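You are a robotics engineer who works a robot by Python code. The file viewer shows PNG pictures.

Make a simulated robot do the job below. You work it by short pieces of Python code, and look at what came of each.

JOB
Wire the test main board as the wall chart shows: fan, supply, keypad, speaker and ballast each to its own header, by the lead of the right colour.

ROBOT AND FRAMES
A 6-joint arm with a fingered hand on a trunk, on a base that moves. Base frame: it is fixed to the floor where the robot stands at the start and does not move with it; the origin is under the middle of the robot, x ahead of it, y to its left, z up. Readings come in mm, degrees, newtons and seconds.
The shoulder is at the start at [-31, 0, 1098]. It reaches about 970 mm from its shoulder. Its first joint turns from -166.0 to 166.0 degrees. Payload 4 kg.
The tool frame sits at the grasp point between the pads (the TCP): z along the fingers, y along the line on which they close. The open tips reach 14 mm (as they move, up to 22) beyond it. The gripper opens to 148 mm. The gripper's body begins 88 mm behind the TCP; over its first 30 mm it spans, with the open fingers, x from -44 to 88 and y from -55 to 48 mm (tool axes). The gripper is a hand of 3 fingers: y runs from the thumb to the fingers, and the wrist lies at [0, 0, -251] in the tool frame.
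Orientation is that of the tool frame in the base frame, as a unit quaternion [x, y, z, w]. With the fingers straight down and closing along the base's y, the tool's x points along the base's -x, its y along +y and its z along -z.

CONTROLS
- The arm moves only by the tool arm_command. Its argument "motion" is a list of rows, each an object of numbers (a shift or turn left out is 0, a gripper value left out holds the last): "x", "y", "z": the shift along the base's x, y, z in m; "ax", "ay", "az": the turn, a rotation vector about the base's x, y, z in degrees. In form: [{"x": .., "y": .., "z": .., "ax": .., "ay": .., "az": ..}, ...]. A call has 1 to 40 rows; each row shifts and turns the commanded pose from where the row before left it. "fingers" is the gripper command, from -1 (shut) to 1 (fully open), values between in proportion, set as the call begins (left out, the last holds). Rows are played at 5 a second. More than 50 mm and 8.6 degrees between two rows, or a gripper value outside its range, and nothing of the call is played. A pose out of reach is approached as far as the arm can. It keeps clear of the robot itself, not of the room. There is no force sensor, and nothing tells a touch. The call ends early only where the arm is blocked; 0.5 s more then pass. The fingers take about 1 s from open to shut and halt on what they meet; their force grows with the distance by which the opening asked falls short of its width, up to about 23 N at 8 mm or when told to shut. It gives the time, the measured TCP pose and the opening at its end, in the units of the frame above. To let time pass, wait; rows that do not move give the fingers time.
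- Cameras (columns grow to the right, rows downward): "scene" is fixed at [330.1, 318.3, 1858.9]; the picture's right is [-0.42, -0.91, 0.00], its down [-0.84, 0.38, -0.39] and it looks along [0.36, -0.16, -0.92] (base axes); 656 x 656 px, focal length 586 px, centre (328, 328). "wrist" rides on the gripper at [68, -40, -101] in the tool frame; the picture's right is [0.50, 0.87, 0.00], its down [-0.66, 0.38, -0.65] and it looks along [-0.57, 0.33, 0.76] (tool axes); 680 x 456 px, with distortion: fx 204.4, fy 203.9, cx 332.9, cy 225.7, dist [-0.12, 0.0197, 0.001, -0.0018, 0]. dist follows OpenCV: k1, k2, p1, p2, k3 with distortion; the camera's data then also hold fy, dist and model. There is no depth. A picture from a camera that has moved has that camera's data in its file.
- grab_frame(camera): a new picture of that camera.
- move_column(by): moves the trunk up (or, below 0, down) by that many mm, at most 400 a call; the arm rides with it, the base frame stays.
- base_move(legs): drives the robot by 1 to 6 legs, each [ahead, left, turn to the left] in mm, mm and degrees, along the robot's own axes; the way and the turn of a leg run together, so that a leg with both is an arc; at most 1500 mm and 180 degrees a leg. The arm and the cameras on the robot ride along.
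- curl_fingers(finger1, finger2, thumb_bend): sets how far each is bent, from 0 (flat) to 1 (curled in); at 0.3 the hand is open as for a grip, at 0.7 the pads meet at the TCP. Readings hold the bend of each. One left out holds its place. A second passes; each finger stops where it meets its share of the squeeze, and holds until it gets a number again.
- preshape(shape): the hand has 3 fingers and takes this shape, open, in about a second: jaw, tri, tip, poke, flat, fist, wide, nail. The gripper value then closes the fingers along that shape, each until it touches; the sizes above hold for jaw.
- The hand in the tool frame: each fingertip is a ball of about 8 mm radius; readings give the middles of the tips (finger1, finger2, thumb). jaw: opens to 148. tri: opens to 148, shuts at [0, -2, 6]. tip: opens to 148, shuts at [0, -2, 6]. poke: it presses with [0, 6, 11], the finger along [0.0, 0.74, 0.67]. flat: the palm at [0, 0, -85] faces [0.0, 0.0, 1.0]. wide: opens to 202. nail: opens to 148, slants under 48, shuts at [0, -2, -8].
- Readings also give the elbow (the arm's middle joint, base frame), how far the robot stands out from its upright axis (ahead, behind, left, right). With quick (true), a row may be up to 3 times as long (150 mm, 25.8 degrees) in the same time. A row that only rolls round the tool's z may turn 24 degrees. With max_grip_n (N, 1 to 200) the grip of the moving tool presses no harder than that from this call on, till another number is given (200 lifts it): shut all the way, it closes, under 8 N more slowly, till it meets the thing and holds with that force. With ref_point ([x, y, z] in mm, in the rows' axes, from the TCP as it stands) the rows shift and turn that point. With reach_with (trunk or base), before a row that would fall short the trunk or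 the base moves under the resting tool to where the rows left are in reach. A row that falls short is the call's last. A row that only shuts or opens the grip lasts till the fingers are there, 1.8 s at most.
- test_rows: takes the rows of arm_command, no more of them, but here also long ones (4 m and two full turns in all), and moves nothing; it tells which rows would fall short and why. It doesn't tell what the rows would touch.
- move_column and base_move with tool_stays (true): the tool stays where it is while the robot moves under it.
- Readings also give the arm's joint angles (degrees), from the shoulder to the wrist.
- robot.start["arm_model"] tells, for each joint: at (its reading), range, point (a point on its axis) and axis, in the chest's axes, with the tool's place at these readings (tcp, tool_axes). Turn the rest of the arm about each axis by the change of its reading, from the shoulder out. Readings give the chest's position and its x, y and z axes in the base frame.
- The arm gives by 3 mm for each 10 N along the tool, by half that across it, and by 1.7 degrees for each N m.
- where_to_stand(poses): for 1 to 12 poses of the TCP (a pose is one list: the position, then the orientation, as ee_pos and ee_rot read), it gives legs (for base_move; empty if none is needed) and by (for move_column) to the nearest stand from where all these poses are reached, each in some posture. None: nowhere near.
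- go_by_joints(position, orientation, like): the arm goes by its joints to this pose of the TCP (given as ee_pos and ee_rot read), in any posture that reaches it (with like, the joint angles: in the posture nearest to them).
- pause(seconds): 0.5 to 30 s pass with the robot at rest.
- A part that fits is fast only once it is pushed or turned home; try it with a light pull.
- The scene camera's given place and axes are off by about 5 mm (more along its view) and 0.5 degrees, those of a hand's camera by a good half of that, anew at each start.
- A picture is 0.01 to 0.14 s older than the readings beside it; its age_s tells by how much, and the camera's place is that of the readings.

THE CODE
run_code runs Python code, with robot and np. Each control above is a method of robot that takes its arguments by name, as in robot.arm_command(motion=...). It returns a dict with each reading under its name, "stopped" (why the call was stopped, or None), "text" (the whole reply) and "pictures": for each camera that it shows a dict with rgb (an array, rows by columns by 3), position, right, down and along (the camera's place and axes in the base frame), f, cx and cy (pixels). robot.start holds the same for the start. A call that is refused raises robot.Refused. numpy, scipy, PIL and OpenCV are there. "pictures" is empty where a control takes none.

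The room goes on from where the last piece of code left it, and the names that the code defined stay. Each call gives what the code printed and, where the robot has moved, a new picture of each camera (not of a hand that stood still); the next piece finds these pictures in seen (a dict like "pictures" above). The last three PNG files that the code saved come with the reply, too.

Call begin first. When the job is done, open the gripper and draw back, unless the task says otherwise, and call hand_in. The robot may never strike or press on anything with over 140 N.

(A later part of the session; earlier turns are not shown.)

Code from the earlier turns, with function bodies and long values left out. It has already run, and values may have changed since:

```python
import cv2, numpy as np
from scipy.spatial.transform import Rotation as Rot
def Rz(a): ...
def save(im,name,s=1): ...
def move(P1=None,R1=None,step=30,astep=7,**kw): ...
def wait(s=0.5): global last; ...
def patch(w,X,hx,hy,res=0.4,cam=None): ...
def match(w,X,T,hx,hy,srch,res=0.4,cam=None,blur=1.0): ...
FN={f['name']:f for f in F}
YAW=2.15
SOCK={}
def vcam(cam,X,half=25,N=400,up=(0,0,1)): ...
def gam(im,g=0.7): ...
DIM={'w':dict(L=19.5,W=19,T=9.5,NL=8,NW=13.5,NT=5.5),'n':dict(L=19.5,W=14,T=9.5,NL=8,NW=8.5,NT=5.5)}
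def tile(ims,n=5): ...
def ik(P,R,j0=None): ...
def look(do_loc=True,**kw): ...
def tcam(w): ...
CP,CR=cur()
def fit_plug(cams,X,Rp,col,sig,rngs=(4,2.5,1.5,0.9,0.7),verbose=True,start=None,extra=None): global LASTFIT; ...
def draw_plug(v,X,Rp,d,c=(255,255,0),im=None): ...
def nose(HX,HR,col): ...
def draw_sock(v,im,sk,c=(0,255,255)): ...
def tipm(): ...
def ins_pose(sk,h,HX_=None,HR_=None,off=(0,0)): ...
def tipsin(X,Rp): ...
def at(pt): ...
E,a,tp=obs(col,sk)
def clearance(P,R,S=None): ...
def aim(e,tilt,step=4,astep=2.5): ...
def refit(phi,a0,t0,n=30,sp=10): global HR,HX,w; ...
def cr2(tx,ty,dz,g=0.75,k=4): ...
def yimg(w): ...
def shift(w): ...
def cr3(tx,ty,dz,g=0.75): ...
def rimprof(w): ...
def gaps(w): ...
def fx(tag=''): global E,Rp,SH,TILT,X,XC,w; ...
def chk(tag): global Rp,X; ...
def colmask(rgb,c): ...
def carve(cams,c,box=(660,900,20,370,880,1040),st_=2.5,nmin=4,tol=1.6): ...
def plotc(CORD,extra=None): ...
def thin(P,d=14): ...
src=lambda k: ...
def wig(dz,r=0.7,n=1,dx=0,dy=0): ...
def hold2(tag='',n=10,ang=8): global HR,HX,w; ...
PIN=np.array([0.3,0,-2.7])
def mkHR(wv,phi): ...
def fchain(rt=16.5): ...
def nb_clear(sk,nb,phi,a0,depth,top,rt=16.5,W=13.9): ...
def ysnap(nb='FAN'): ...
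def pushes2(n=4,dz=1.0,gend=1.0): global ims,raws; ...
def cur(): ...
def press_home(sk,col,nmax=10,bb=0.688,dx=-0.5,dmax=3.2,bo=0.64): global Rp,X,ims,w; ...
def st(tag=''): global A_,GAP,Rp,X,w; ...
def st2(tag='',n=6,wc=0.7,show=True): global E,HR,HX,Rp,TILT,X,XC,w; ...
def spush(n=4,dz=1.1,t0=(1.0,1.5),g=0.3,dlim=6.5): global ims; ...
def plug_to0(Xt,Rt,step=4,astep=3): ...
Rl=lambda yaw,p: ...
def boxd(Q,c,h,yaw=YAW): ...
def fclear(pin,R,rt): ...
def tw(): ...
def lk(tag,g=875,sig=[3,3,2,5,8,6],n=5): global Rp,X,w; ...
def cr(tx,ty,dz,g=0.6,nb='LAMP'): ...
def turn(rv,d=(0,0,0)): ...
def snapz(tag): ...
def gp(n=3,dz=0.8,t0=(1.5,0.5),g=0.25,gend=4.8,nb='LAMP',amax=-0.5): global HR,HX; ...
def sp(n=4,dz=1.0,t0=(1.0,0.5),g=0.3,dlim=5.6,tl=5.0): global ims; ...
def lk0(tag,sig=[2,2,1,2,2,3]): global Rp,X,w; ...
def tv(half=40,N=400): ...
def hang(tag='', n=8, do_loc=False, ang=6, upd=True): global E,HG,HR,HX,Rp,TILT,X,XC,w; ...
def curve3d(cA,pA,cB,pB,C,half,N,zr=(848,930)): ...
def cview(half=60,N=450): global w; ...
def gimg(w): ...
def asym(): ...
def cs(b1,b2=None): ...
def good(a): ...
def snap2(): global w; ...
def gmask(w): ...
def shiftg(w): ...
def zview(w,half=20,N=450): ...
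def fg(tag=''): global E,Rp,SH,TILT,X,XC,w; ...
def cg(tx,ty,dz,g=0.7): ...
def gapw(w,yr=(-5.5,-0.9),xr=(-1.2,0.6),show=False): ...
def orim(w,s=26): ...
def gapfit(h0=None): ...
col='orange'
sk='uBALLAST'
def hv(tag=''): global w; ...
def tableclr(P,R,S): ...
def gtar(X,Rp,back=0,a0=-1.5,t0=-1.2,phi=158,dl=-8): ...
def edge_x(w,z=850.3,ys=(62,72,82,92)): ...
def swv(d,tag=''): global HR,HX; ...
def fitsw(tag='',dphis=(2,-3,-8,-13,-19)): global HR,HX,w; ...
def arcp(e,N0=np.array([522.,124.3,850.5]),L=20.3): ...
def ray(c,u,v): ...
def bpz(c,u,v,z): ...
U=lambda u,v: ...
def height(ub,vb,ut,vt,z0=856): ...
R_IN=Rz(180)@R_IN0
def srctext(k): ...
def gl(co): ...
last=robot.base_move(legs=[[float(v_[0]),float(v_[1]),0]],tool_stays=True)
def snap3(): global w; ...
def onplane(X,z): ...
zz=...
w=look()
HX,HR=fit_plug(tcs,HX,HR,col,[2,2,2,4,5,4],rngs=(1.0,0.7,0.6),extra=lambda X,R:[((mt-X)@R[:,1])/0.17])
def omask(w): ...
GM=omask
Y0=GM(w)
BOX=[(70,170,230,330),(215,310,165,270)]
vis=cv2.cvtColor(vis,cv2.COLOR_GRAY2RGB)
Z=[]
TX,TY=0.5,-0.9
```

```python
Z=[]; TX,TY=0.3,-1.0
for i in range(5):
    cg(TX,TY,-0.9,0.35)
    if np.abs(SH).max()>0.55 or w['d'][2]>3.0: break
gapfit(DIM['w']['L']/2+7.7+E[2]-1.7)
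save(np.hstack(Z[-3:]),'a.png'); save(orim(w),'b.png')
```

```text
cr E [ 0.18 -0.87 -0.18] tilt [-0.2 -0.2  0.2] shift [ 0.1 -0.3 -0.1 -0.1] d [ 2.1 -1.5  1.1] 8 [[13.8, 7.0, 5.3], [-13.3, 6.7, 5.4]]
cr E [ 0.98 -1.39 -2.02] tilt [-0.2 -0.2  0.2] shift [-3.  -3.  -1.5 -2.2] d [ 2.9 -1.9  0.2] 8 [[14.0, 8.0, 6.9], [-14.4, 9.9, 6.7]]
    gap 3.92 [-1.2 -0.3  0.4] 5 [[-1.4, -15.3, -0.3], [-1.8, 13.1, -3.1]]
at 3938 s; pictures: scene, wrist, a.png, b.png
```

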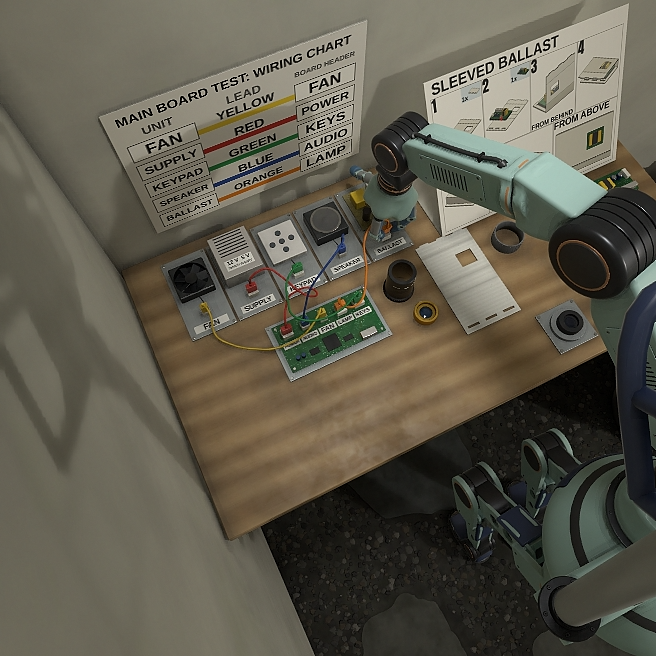

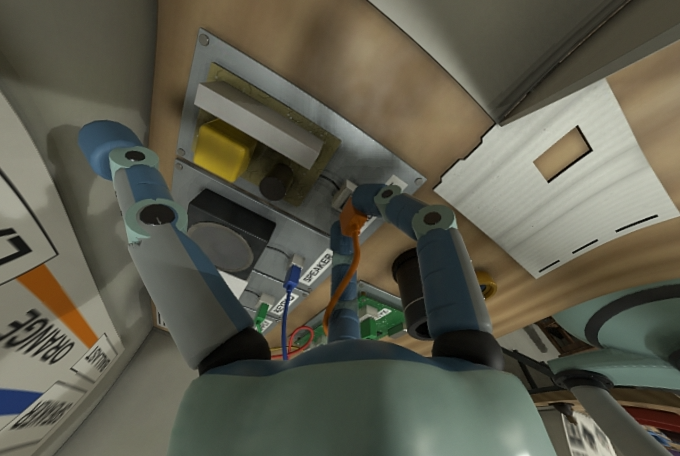

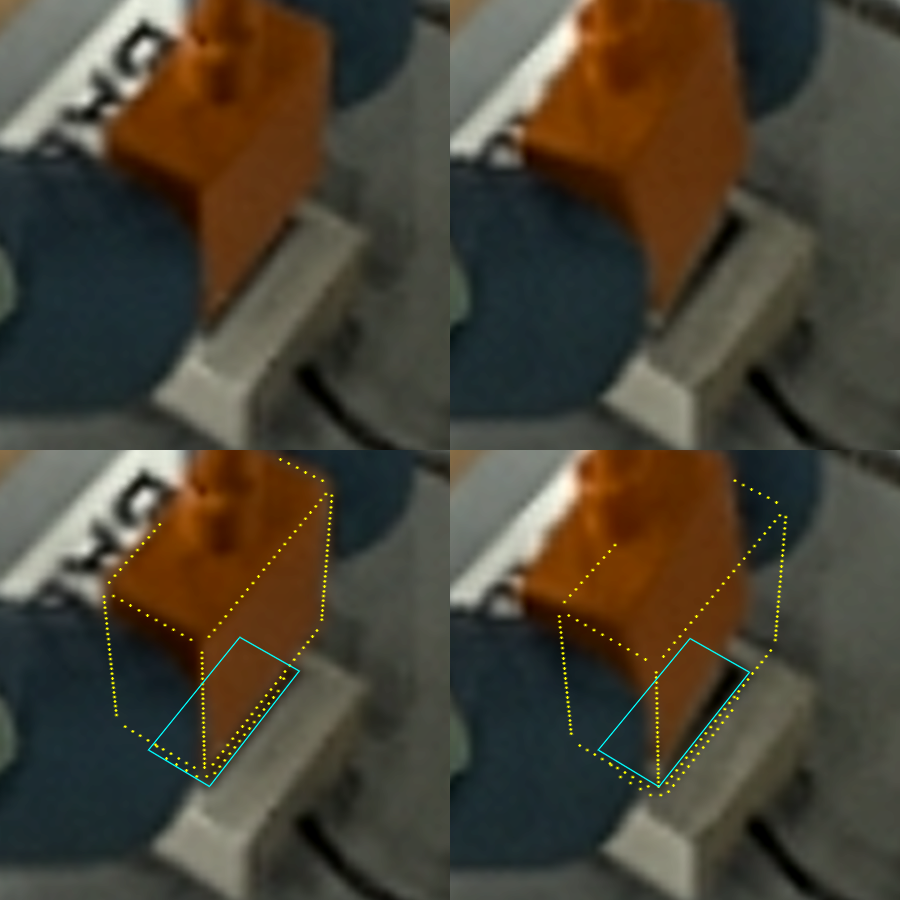

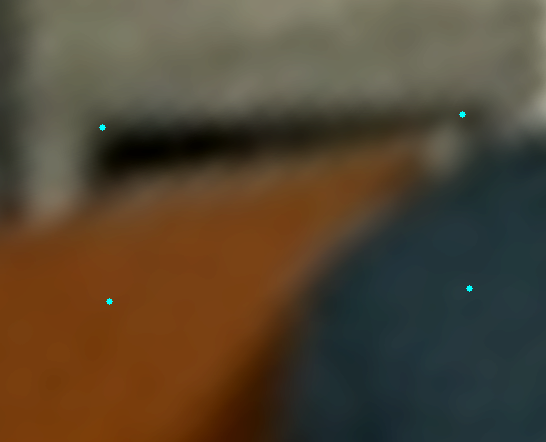

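```python
Z=[]; HXg,HRg=HX.copy(),HR.copy()
move(CP+[0,0,3],step=1.0); wait(); fg('up3')
move(CP+[0,0,9],step=1.5); wait(); fg('up12')
save(np.hstack(Z),'b.png')
refit(88,-1,-1,n=30,sp=8)
```

```text
up3 E [ 0.53 -0.66  1.11] tilt [-0.1 -0.2  0.2] shift [-2.7 -3.  -0.7 -2. ] d [ 2.4 -1.2  0.3] 6 [[12.7, 8.1, 6.4], [-12.8, 10.0, 6.1]]
up12 E [ 0.61 -0.44 10.25] tilt [-0.1 -0.2  0.2] shift [-2.6 -3.  -0.7 -1.9] d [ 2.5 -1.   0.4] 9 [[12.7, 8.1, 6.4], [-12.8, 10.0, 6.1]]
75 phi 88.8 [[2.3, -12.3, -0.9], [2.2, 13.3, -0.8]] [-1.    0.08 -0.01]
75 phi 88.8 [[2.1, -12.3, -0.9], [2.0, 13.2, -0.8]] [-1.    0.08 -0.01]
75 phi 88.7 [[2.1, -12.4, -0.8], [1.9, 13.2, -0.8]] [-1.    0.08 -0.  ]
76 phi 88.7 [[2.0, -12.4, -0.7], [1.8, 13.1, -0.8]] [-1.    0.07 -0.  ]
at 3942 s; pictures: scene, wrist, b.png, a.png
```

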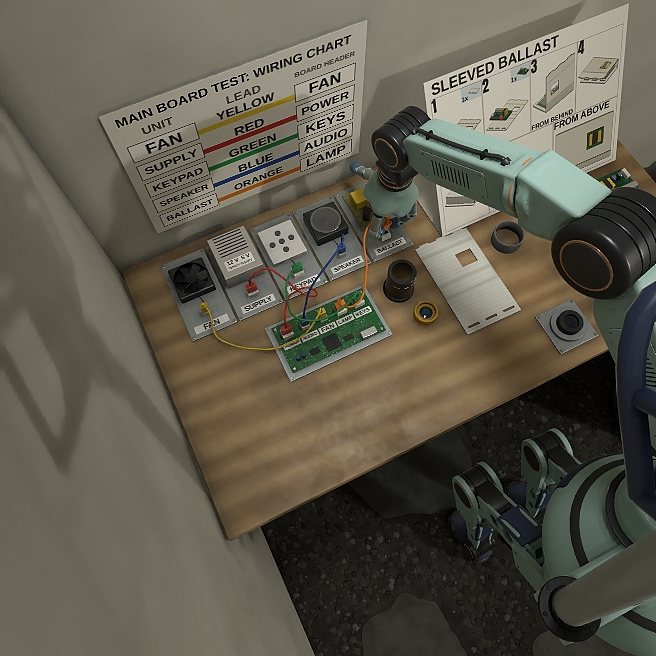

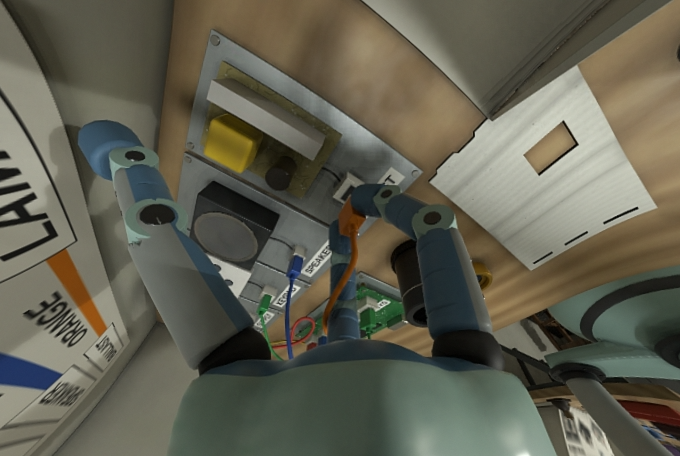

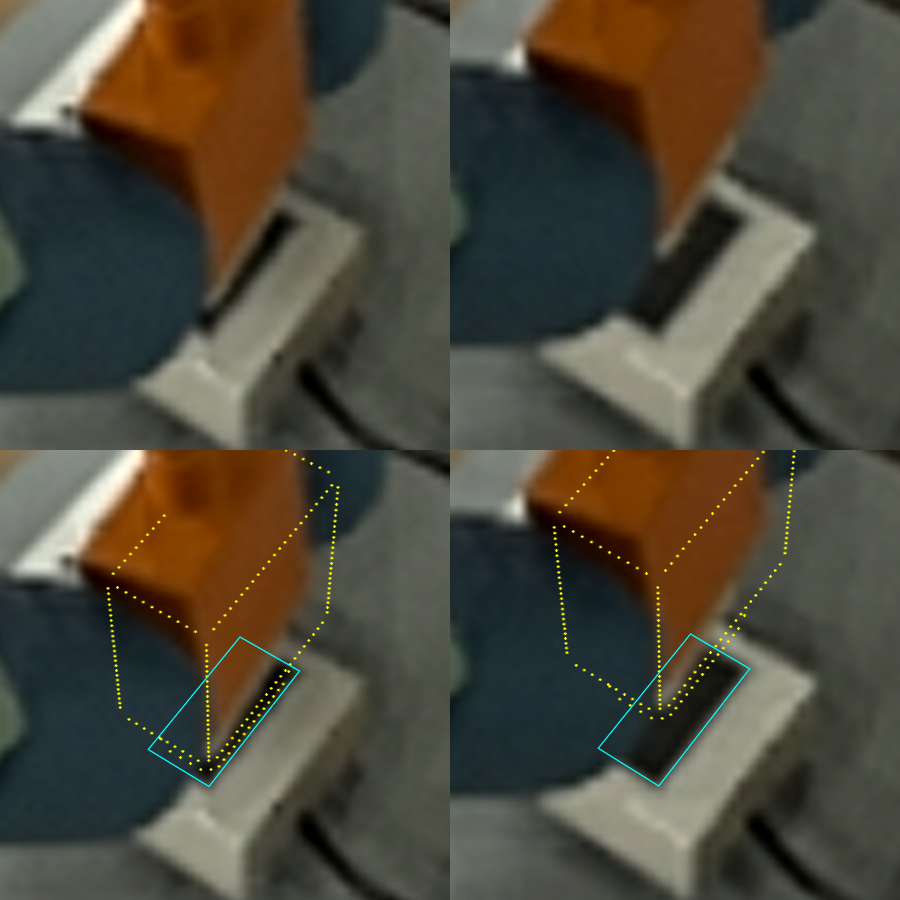

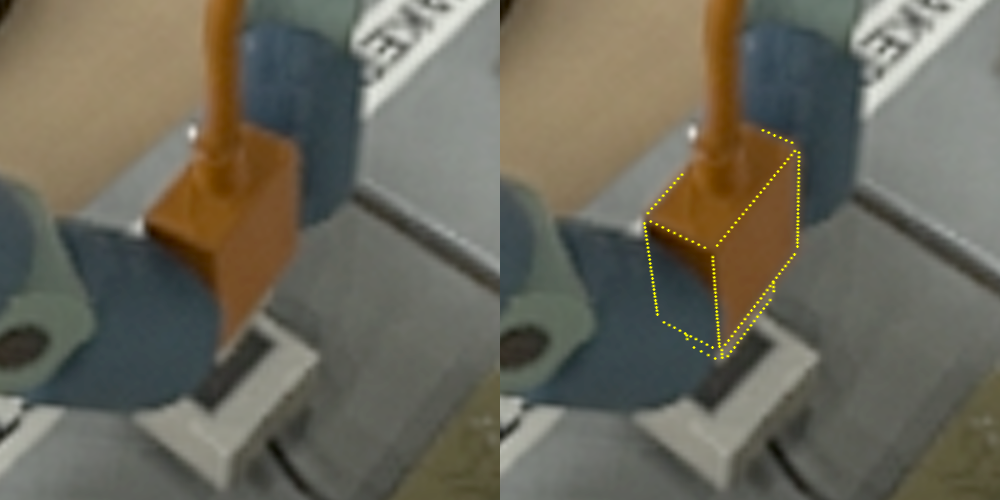

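```python
VW=[w]; 
for d_ in ([0,0,10],[-6,3,6],[6,-3,-10]):
    move(CP+d_,step=4); wait(); w=look(verbose=False,skip=('s'+sk,)); VW.append(w); print(last['fingertips'][:2],w['nf'],w['d'].round(1))
mt=tipm(); tcs=[tcam(v) for v in VW]
for sg in (3,0.6,0.2):
    X2,R2=fit_plug(tcs,HX,HR,col,[2,2,2,4,5,4],rngs=(1.5,1,0.7,0.6),extra=lambda X,R:[((mt-X)@R[:,1])/sg])
    print(sg,X2.round(2),'phi %.1f'%np.degrees(np.arctan2(R2[2,0],-R2[1,0])),R2[:,1].round(3),((np.array(last['fingertips'][:2])-X2)@R2).round(1).tolist(),'nose',nose(X2,R2,col).round(2))
HX,HR=X2,R2; PIN[:]=(mt-HX)@HR; PP=mt.copy()
Y0=None; Z=[]; fg('a'); P_,R_=ins_pose(sk,0); print(ik(P_,R_)[0].round(0),{k:round(v) for k,v in clearance(P_,R_).items() if v<60})
aim((0.2,-0.5,12),(0,0,0),step=3,astep=1.5); fg('b'); Y0=GM(w); aim((0.2,-0.5,6),(0,0,0),step=2); fg('c'); print(last['joint angles'])
save(np.hstack(Z),'a.png'); save(orim(w),'b.png')
```

```text
[[12.7, 8.1, 6.4], [-12.8, 10.0, 6.1]] 9 [ 2.1 -1.7  1.3 -0.1 -0.2  0.3]
[[12.7, 8.1, 6.4], [-12.8, 10.0, 6.1]] 8 [ 3.1 -1.7  0.2 -0.1 -0.1  0.3]
[[12.7, 8.1, 6.4], [-12.8, 10.0, 6.1]] 9 [ 3.1 -2.2  1.1 -0.  -0.2  0.3]
plug fit [-1.8  -1.29  0.85 -0.92  0.41 -0.02] n 320 inl 299 med px 0.10
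3 [1.5  7.43 2.54] phi 89.1 [-1.    0.09 -0.  ] [[3.8, -11.1, -1.7], [3.6, 14.5, -1.3]] nose [ 1.43  7.15 20.22]
plug fit [-1.01 -0.65  0.48 -0.67  0.17  0.4 ] n 324 inl 303 med px 0.12
0.6 [0.88 7.84 3.34] phi 88.9 [-1.    0.09 -0.01] [[2.9, -11.8, -1.3], [2.9, 13.8, -1.1]] nose [ 0.68  7.49 21.02]
plug fit [-0.07  0.11  0.03 -0.32 -0.09  0.89] n 322 inl 299 med px 0.14
0.2 [0.15 8.31 4.29] phi 88.7 [-1.    0.08 -0.02] [[1.9, -12.6, -0.8], [2.0, 13.0, -0.7]] nose [-0.21  7.9  21.97]
a E [ 0.73 -1.08 19.41] tilt [ 0.9 -6.   6.8] shift [0. 0. 0. 0.] d [ 3.2 -2.2  1.1] 9 [[12.7, 8.1, 6.4], [-12.8, 10.0, 6.1]]
[ -15.   44.    0.   56.   -4.   71. -161.] {'back': 20, 'sign': 8}
b E [ 0.21 -0.93 11.38] tilt [ 0.2  0.  -0.2] shift [0. 0. 0. 0.] d [ 3.2 -2.8  0.5] 6 [[12.7, 8.1, 6.4], [-12.8, 10.0, 6.1]]
c E [ 0.71 -0.92  5.03] tilt [ 0.  -0.1 -0.2] shift [0.  0.  0.1 0. ] d [ 3.7 -3.2 -0.5] 7 [[12.7, 8.1, 6.4], [-12.8, 10.0, 6.1]]
[-14.7, 43.4, 0.0, 56.9, -3.5, 71.2, -160.8]
at 3950 s; pictures: scene, wrist, a.png, b.png
```

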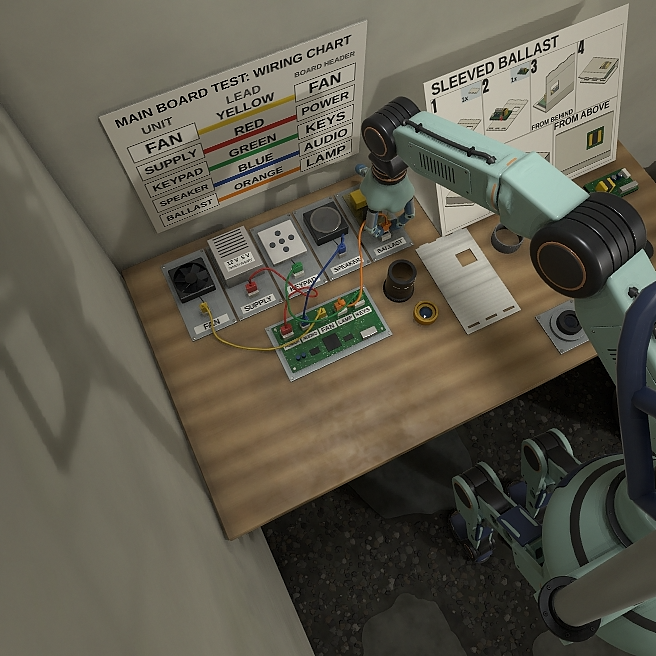

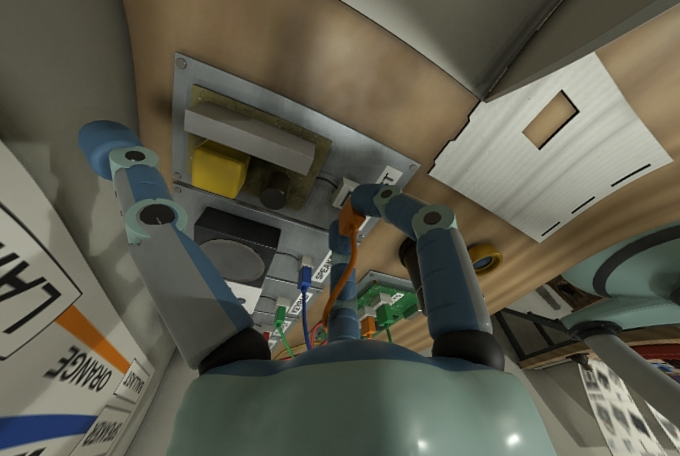

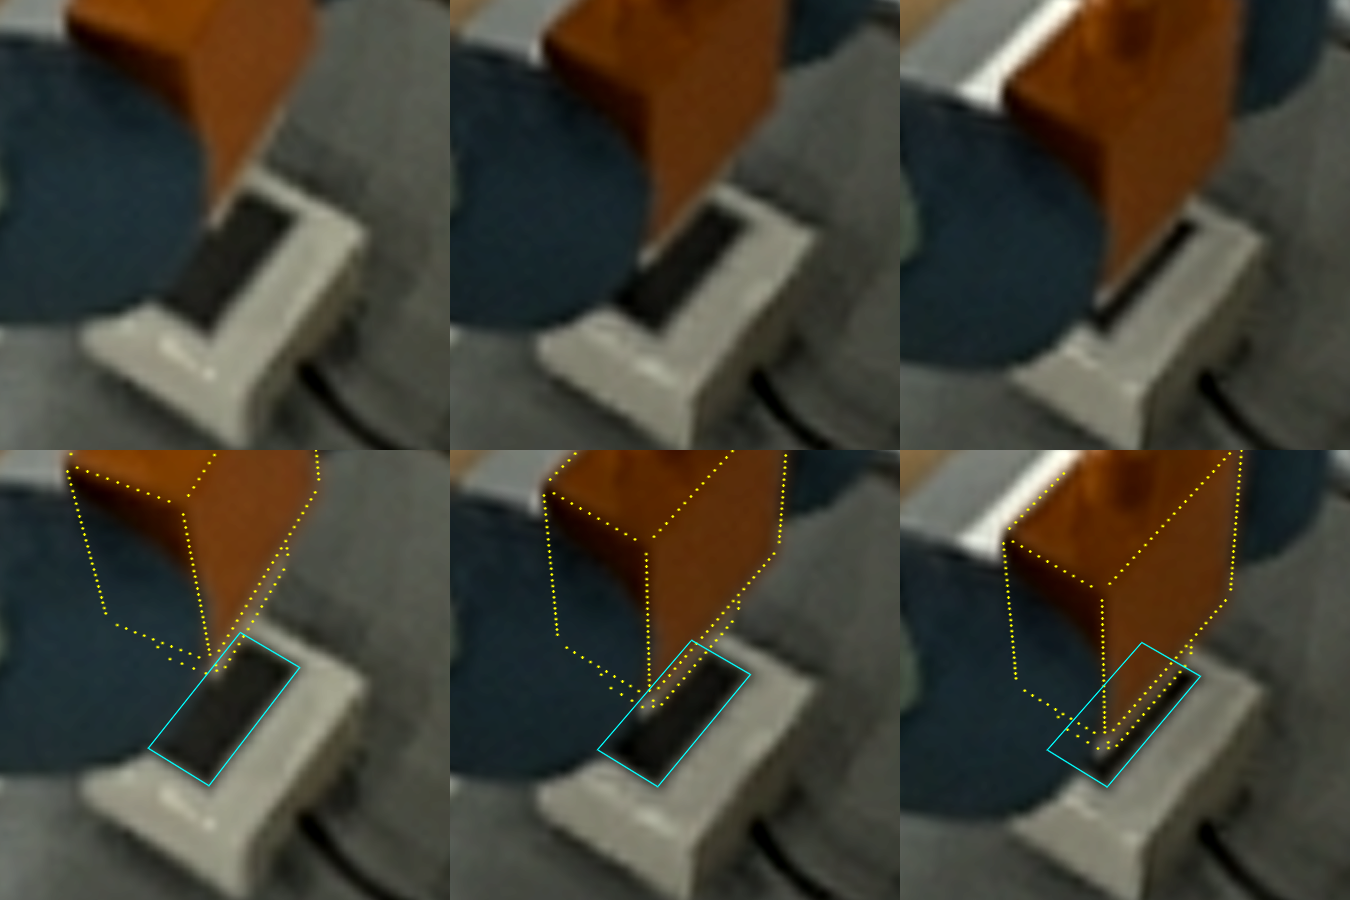

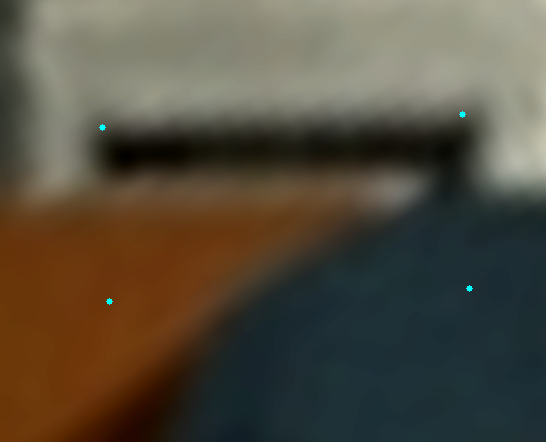

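```python
Z=[];O=[];WS=[]
def cs(tx,ty,dz,g=0.5):
    cg(tx,ty,dz,g); O.append(orim(w)[40:300]); WS.append(w)
aim((0.35,-0.55,4.4),(0,0,0.7),step=2); fg('d'); O.append(orim(w)[40:300])
for i in range(5):
    cs(0.35,-0.55,-0.7)
    if np.abs(SH).max()>0.35: break
save(tile(O,3),'b.png'); save(np.hstack(Z[-3:]),'a.png')
```

```text
d E [0.25 0.29 5.07] tilt [ 0.  -0.1  0.8] shift [-0.1 -0.1  0.   0. ] d [ 3.5 -2.3  0.2] 7 [[12.7, 8.1, 6.4], [-12.8, 10.0, 6.1]]
cr E [0.27 0.28 5.04] tilt [ 0.  -0.1  0.8] shift [-0.1 -0.1  0.1  0. ] d [ 3.5 -1.9  0.9] 7 [[12.7, 8.1, 6.4], [-12.8, 10.0, 6.1]]
cr E [0.26 0.28 3.98] tilt [-0.  -0.1  0.8] shift [-0.1 -0.1  0.1  0. ] d [ 3.4 -1.5  0.5] 7 [[12.7, 8.1, 6.4], [-12.8, 10.0, 6.1]]
cr E [ 1.13 -0.19  3.97] tilt [ 0.  -0.1  0.8] shift [-0.1 -0.1  0.1  0. ] d [ 4.2 -1.5  1.2] 7 [[12.7, 8.1, 6.4], [-12.8, 10.0, 6.1]]
cr E [ 0.71 -0.65  2.61] tilt [-0.  -0.1  0.8] shift [-0.1 -0.1  0.   0.1] d [ 4.2 -1.8  0.6] 7 [[12.7, 8.1, 6.4], [-12.8, 10.0, 6.1]]
cr E [-0.14 -0.19  1.62] tilt [-0.  -0.1  0.8] shift [-0.1 -0.1  0.1  0.2] d [ 3.5 -1.4  0.3] 7 [[12.7, 8.1, 6.4], [-12.8, 10.0, 6.1]]
at 3956 s; pictures: scene, wrist, b.png, a.png
```

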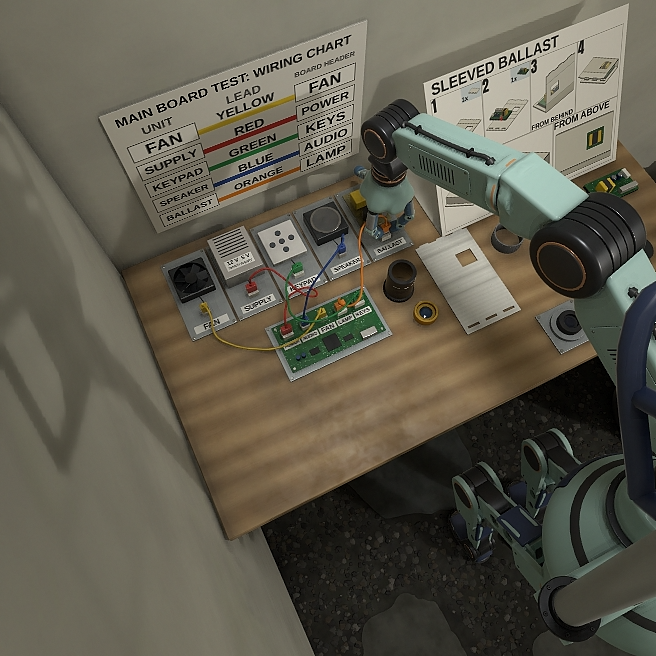

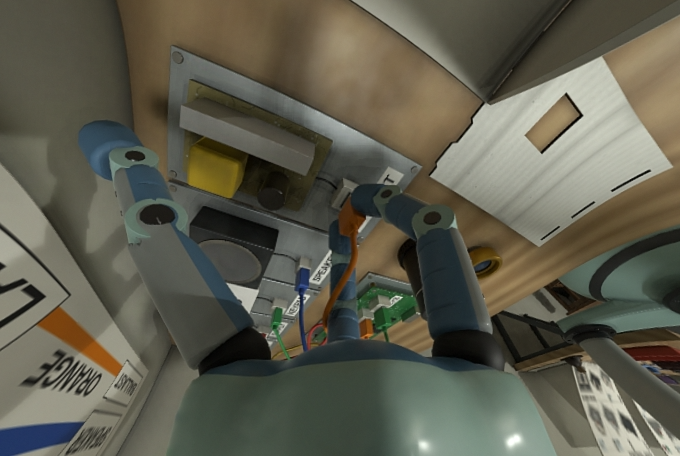

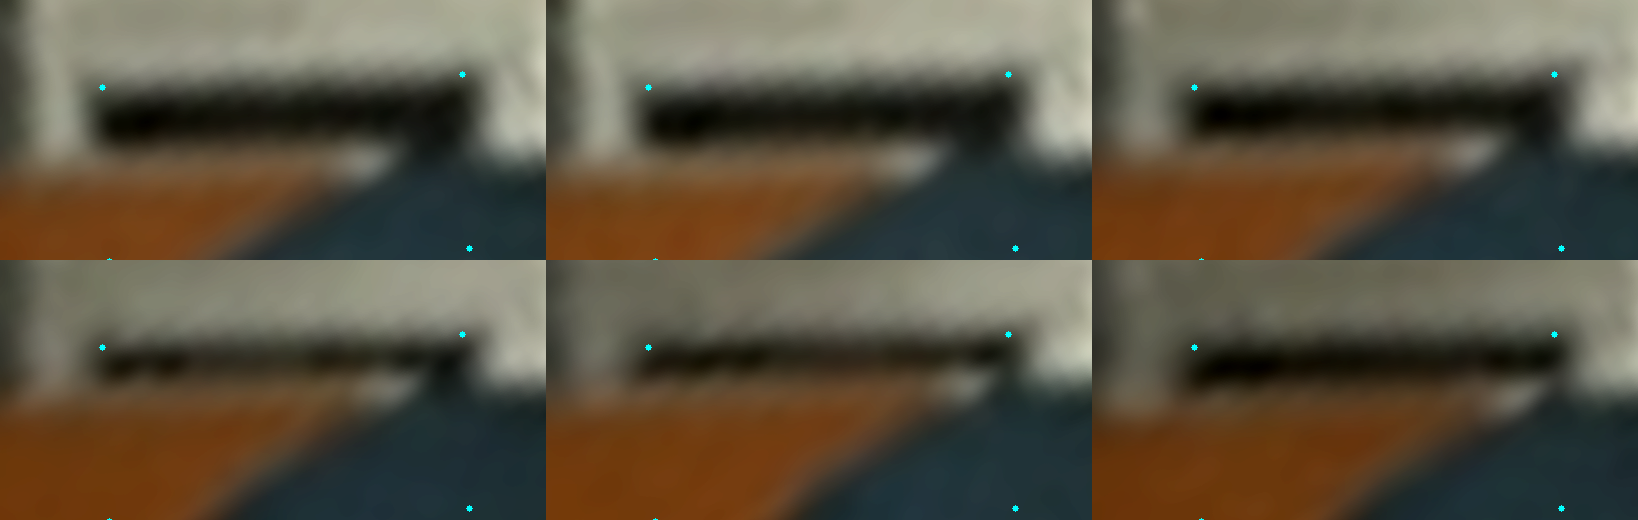

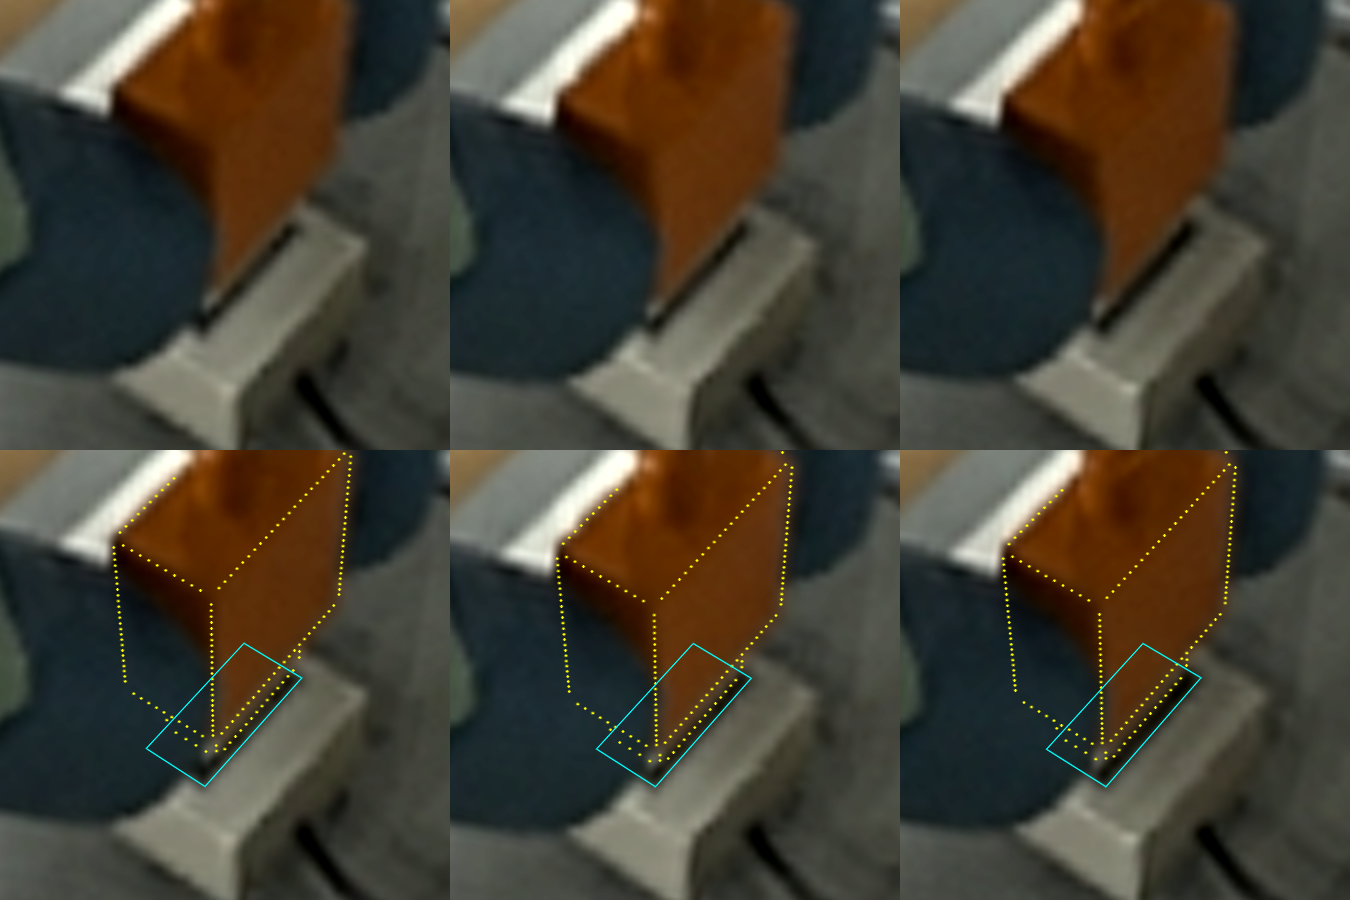

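```python
Z=[];O=[]; TX,TY=0.6,-0.55
for i in range(3):
    cs(TX,TY,0.0,0.5)
    if E[0]>0.35: break
for i in range(5):
    cs(TX,TY,-0.55,0.3)
    if np.abs(SH+[[0.1,0.1],[-0.05,0]]).max()>0.3 or E[2]<-0.5: break
save(tile(O[-6:],3),'b.png'); save(np.hstack(Z[-3:]),'a.png')
```

```text
cr E [-0.15 -0.21  1.57] tilt [-0.  -0.1  0.8] shift [-0.1 -0.2  0.1  0.2] d [ 3.1 -1.3  0.2] 6 [[12.7, 8.1, 6.4], [-12.8, 10.0, 6.1]]
cr E [ 0.66 -0.71  1.6 ] tilt [ 0.  -0.1  0.8] shift [ 0.2  0.2  0.1 -0.1] d [ 3.6 -1.6  0.2] 6 [[12.7, 8.1, 6.4], [-12.8, 10.0, 6.1]]
cr E [ 0.19 -0.48  1.51] tilt [-0.  -0.1  0.8] shift [-0.1 -0.1  0.1  0.1] d [ 3.1 -1.4  0.7] 6 [[12.7, 8.1, 6.4], [-12.8, 10.0, 6.1]]
cr E [ 0.19 -0.51  1.51] tilt [ 0.  -0.1  0.8] shift [-0.1  0.   0.1  0.1] d [ 3.  -1.5  1.2] 6 [[12.7, 8.1, 6.4], [-12.8, 10.0, 6.1]]
cr E [ 0.11 -0.5   0.76] tilt [-0.  -0.1  0.8] shift [-0.1 -0.2  0.1  0.1] d [ 2.8 -1.4  1. ] 5 [[12.7, 8.1, 6.4], [-12.8, 10.0, 6.1]]
cr E [ 0.5   0.32 -0.35] tilt [ 0.  -0.1  0.8] shift [-3.  -3.  -0.2 -3. ] d [ 3.  -0.6  0.5] 6 [[15.1, 9.0, 6.9], [-12.8, 9.8, 6.1]]
at 3962 s; pictures: scene, wrist, b.png, a.png
```

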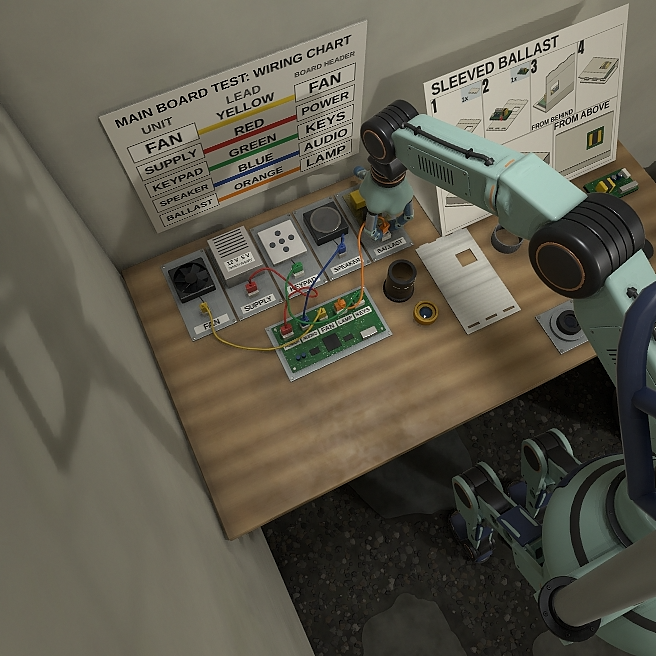

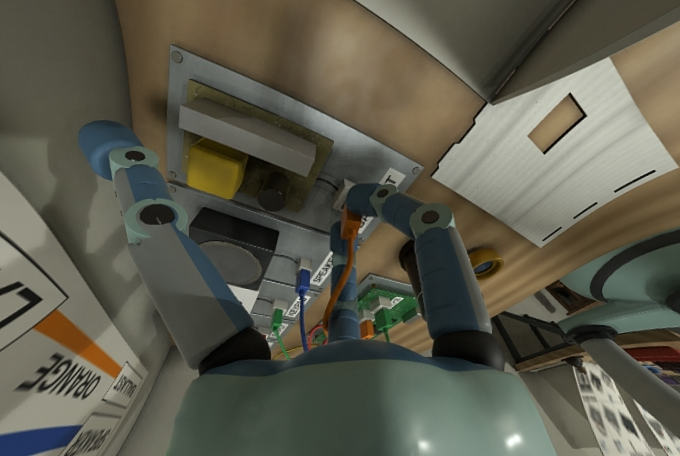

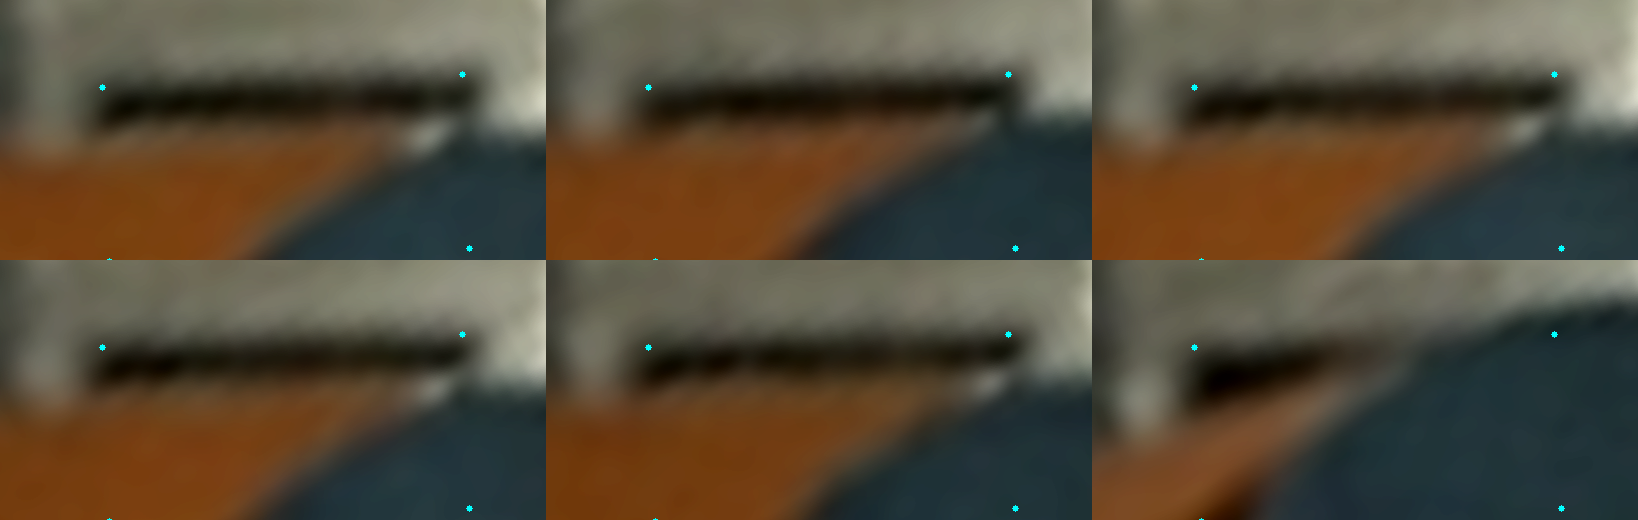

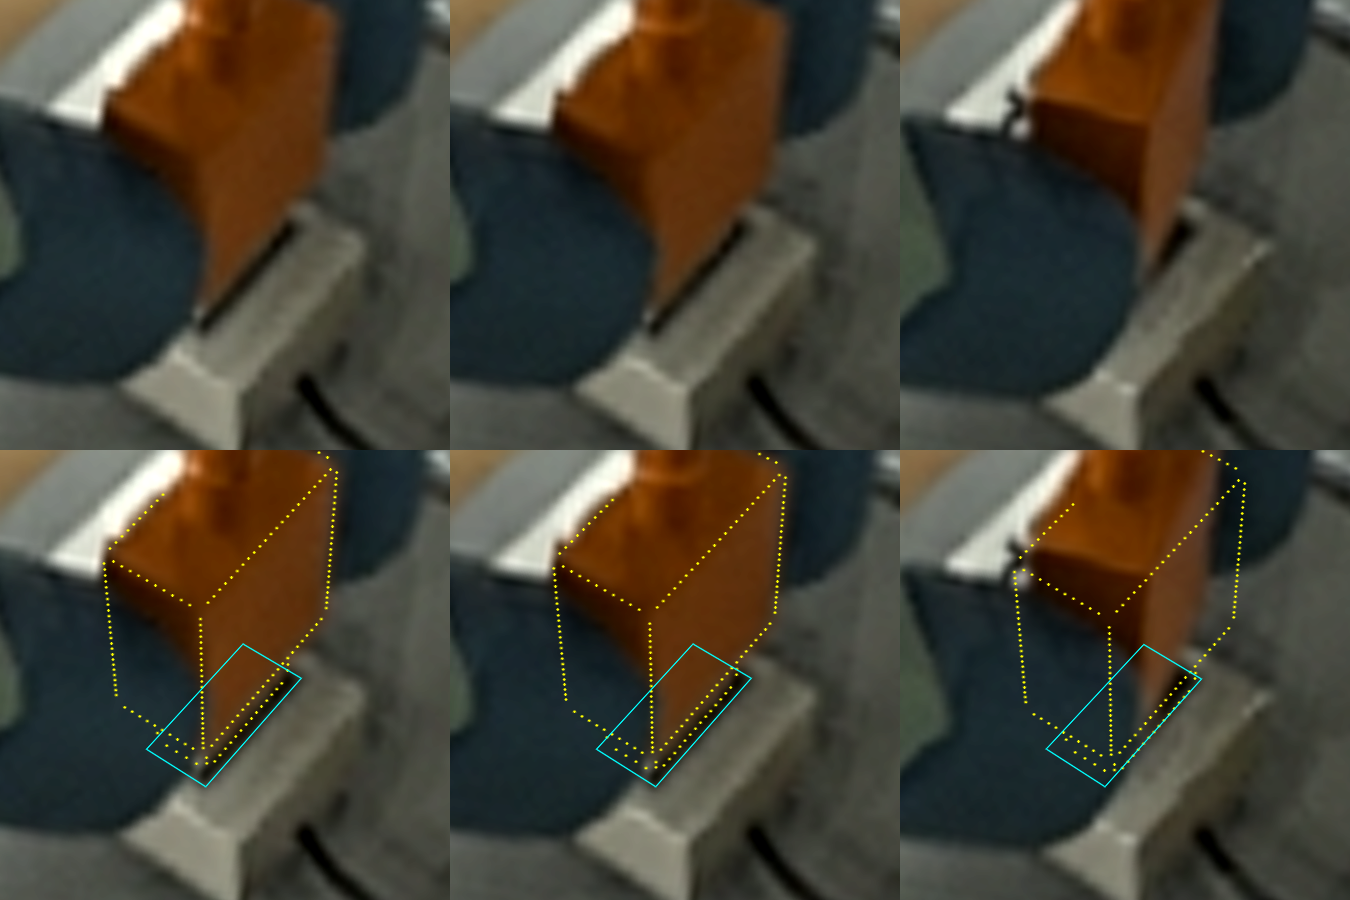

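```python
wait(); w=look(skip=('s'+sk,)); tc=tcam(w); mt=tipm(); rs=np.random.RandomState(0); res=[]
for i in range(40):
    R1=Rot.from_rotvec([0,0,-rs.uniform(8,30)],degrees=True).as_matrix()@HR@Rot.from_rotvec(rs.randn(3)*5,degrees=True).as_matrix(); X1=HX+rs.randn(3)*[1,1.5,1.5]+[0,0,-1.5]
    X2,R2=fit_plug(tc,X1,R1,col,[3,3,3,8,8,8],rngs=(3,2,1.2,0.8),verbose=False,extra=lambda X,R:[((mt-X)@R[:,1])/0.6]); res.append((LASTFIT['inl'],X2,R2))
res.sort(key=lambda r:-r[0])
for n_,X2,R2 in res[:5]:
    X,Rp=at(X2),w['TR']@R2; N=X+Rp[:,0]*17.68; print(n_,(Rz(-YAW)@(N-SOCK[sk])).round(1),Rot.from_matrix(Rp@R_IN.T).as_rotvec(degrees=True).round(1),tipsin(X,Rp))
_,X2,R2=res[0]; X,Rp=at(X2),w['TR']@R2
print(last['fingertips'],last['bend'])
v=vcam(w['cam'],SOCK[sk]+[0,0,16],32,700); v['rgb']=gam(v['rgb'],0.65); a_=v['rgb'].copy(); o_=draw_plug(v,X,Rp,DIM['w']); draw_sock(v,o_,sk); save(np.hstack([a_,o_]),'a.png')
s=robot.grab_frame(camera='scene')['pictures']['scene']; save(gam(vcam(s,[835,-15,910],70,600,(1,0,0))['rgb'],0.8),'b.png')
```

```text
loc [ 2.9  -0.61  0.78  0.16 -0.31 -0.01] inl 5 / 9 med 0.31
62 [-0.8 -1.2  0.3] [-9.9  2.8 18.2] [[2.3, -13.4, -0.6], [0.8, 13.3, 3.4]]
59 [-0.4  0.3  1.3] [-6.1  2.3 16.7] [[2.7, -13.5, -0.8], [3.0, 13.3, 2.6]]
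58 [-0.3  0.3  1.3] [-6.   2.2 16.8] [[2.7, -13.5, -0.8], [3.0, 13.4, 2.5]]
45 [0.2 2.9 1.8] [ 3.4  1.8 15.2] [[1.1, -13.3, -1.1], [5.8, 13.2, 1.5]]
43 [-4.2 -0.9  2.5] [-7.1 11.7 19.4] [[3.2, -13.3, 0.3], [3.2, 13.3, 5.1]]
[[11.4, 4.7, 4.5], [-14.8, 10.9, 7.2], [0.3, -118.0, -19.1]] [0.68, 0.64, 0.14]
at 3963 s; pictures: scene, wrist, a.png, b.png
```

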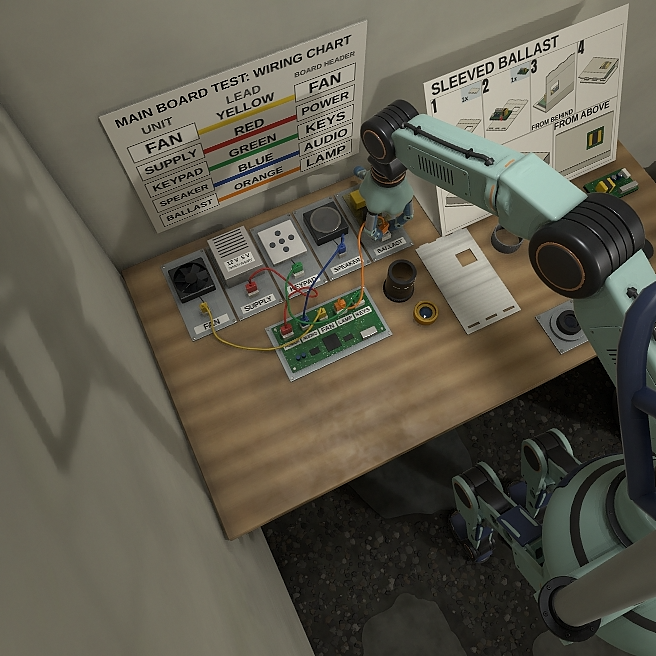

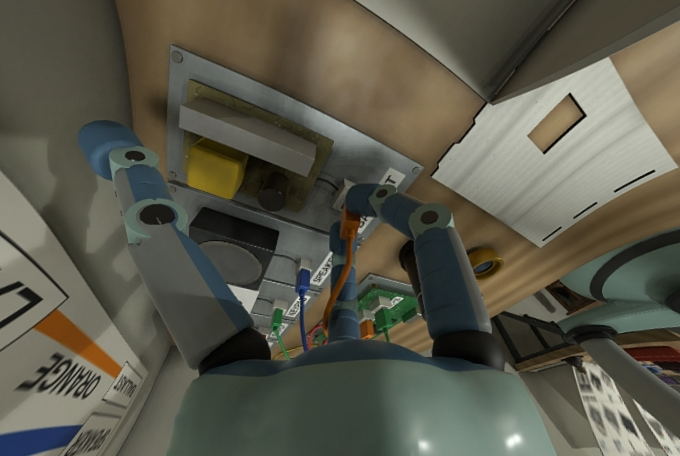

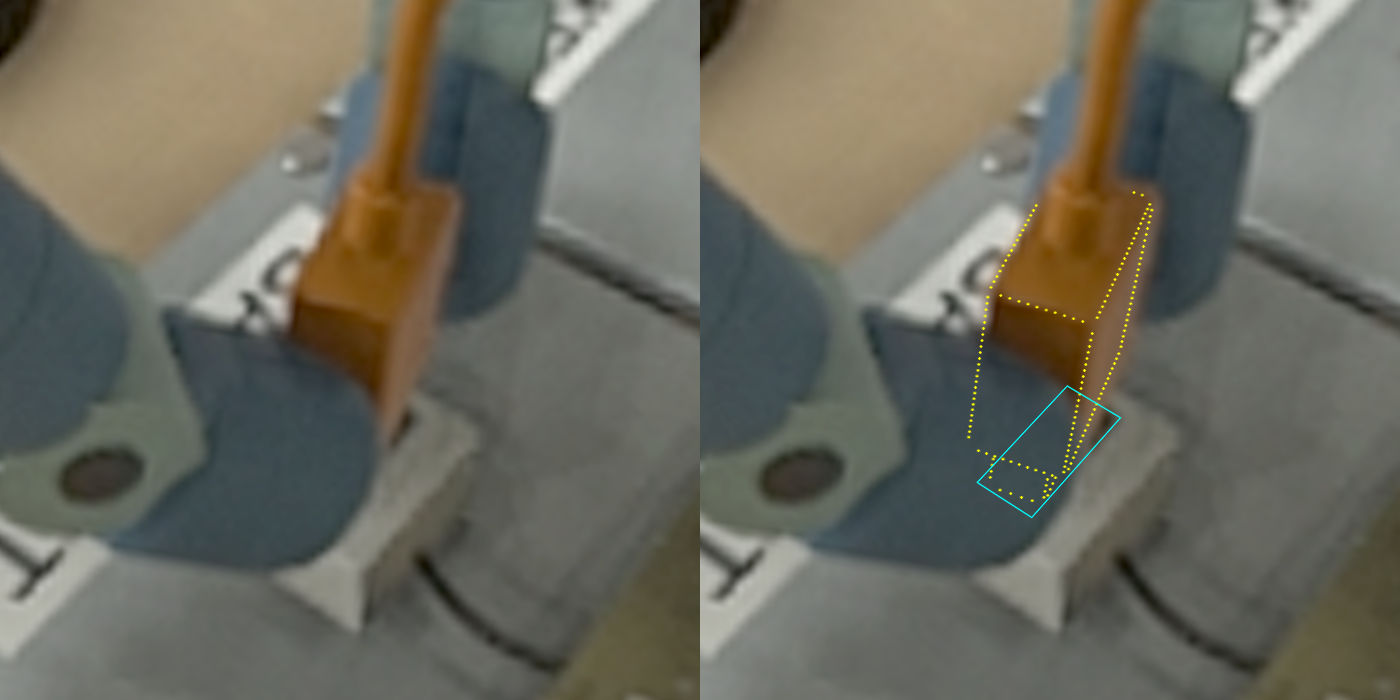

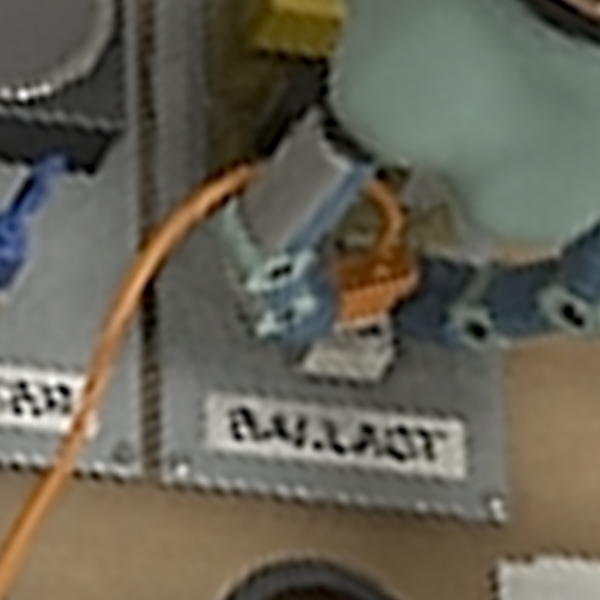

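```python
HX,HR=res[1][1].copy(),res[1][2].copy(); VW=[]; Y0=GM(w); Z=[]
for dz in (2.0,3.0,5.0):
    move(CP+[0,0,dz],step=1.0); wait(); fg('up'); VW.append(w)
mt=tipm(); tcs=[tcam(v) for v in VW[1:]]; res=[]
for i in range(24):
    R1=HR@Rot.from_rotvec(rs.randn(3)*4*(i>0),degrees=True).as_matrix(); X1=HX+rs.randn(3)*1.0*(i>0)
    X2,R2=fit_plug(tcs,X1,R1,col,[3,3,3,8,8,8],rngs=(2.5,1.5,1.0,0.7),verbose=False,extra=lambda X,R:[((mt-X)@R[:,1])/0.3]); res.append((LASTFIT['inl'],X2,R2))
res.sort(key=lambda r:-r[0])
for n_,X2,R2 in res[:6]:
    X,Rp=at(X2),w['TR']@R2; N=X+Rp[:,0]*17.68; print(n_,(Rz(-YAW)@(N-SOCK[sk])).round(1),Rot.from_matrix(Rp@R_IN.T).as_rotvec(degrees=True).round(1),tipsin(X,Rp))
_,X2,R2=res[0]; X,Rp=at(X2),w['TR']@R2
v=vcam(w['cam'],X+[0,0,-4],24,700); v['rgb']=gam(v['rgb'],0.65); a_=v['rgb'].copy(); o_=draw_plug(v,X,Rp,DIM['w']); draw_sock(v,o_,sk); save(np.hstack([a_,o_]),'a.png')
```

```text
up E [ 0.54 -0.11  2.28] tilt [-6.1  2.3 16.7] shift [ 0.4 -2.   1.2  1.4] d [ 3.8 -1.  -0.2] 7 [[11.4, 4.7, 4.5], [-14.8, 10.9, 7.2]]
up E [ 0.01 -1.06  6.02] tilt [-6.1  2.3 16.7] shift [ 0.5 -2.   1.   1.1] d [ 3.3 -2.   0.5] 6 [[11.4, 4.7, 4.5], [-14.8, 10.9, 7.2]]
up E [ 0.53 -0.19 10.99] tilt [-6.   2.3 16.7] shift [ 0.7 -1.8  1.3  1.5] d [ 3.8 -1.1  0.5] 7 [[11.4, 4.7, 4.5], [-14.8, 10.9, 7.2]]
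127 [ 2.3 -0.1 11. ] [-6.  -2.2 15.6] [[2.8, -13.3, -1.1], [2.9, 13.6, 1.6]]
127 [ 2.3 -0.1 10.9] [-6.  -2.2 15.6] [[2.7, -13.4, -1.1], [2.9, 13.5, 1.6]]
127 [ 2.3 -0.1 11. ] [-6.  -2.2 15.6] [[2.7, -13.4, -1.1], [2.9, 13.6, 1.6]]
127 [ 2.3 -0.1 11. ] [-6.  -2.2 15.6] [[2.8, -13.3, -1.1], [2.9, 13.6, 1.6]]
127 [ 2.3 -0.1 10.9] [-6.1 -2.2 15.6] [[2.7, -13.4, -1.1], [2.8, 13.6, 1.6]]
127 [ 2.3 -0.1 11. ] [-6.  -2.1 15.6] [[2.8, -13.3, -1.1], [2.9, 13.6, 1.6]]
at 3973 s; pictures: scene, wrist, a.png
```

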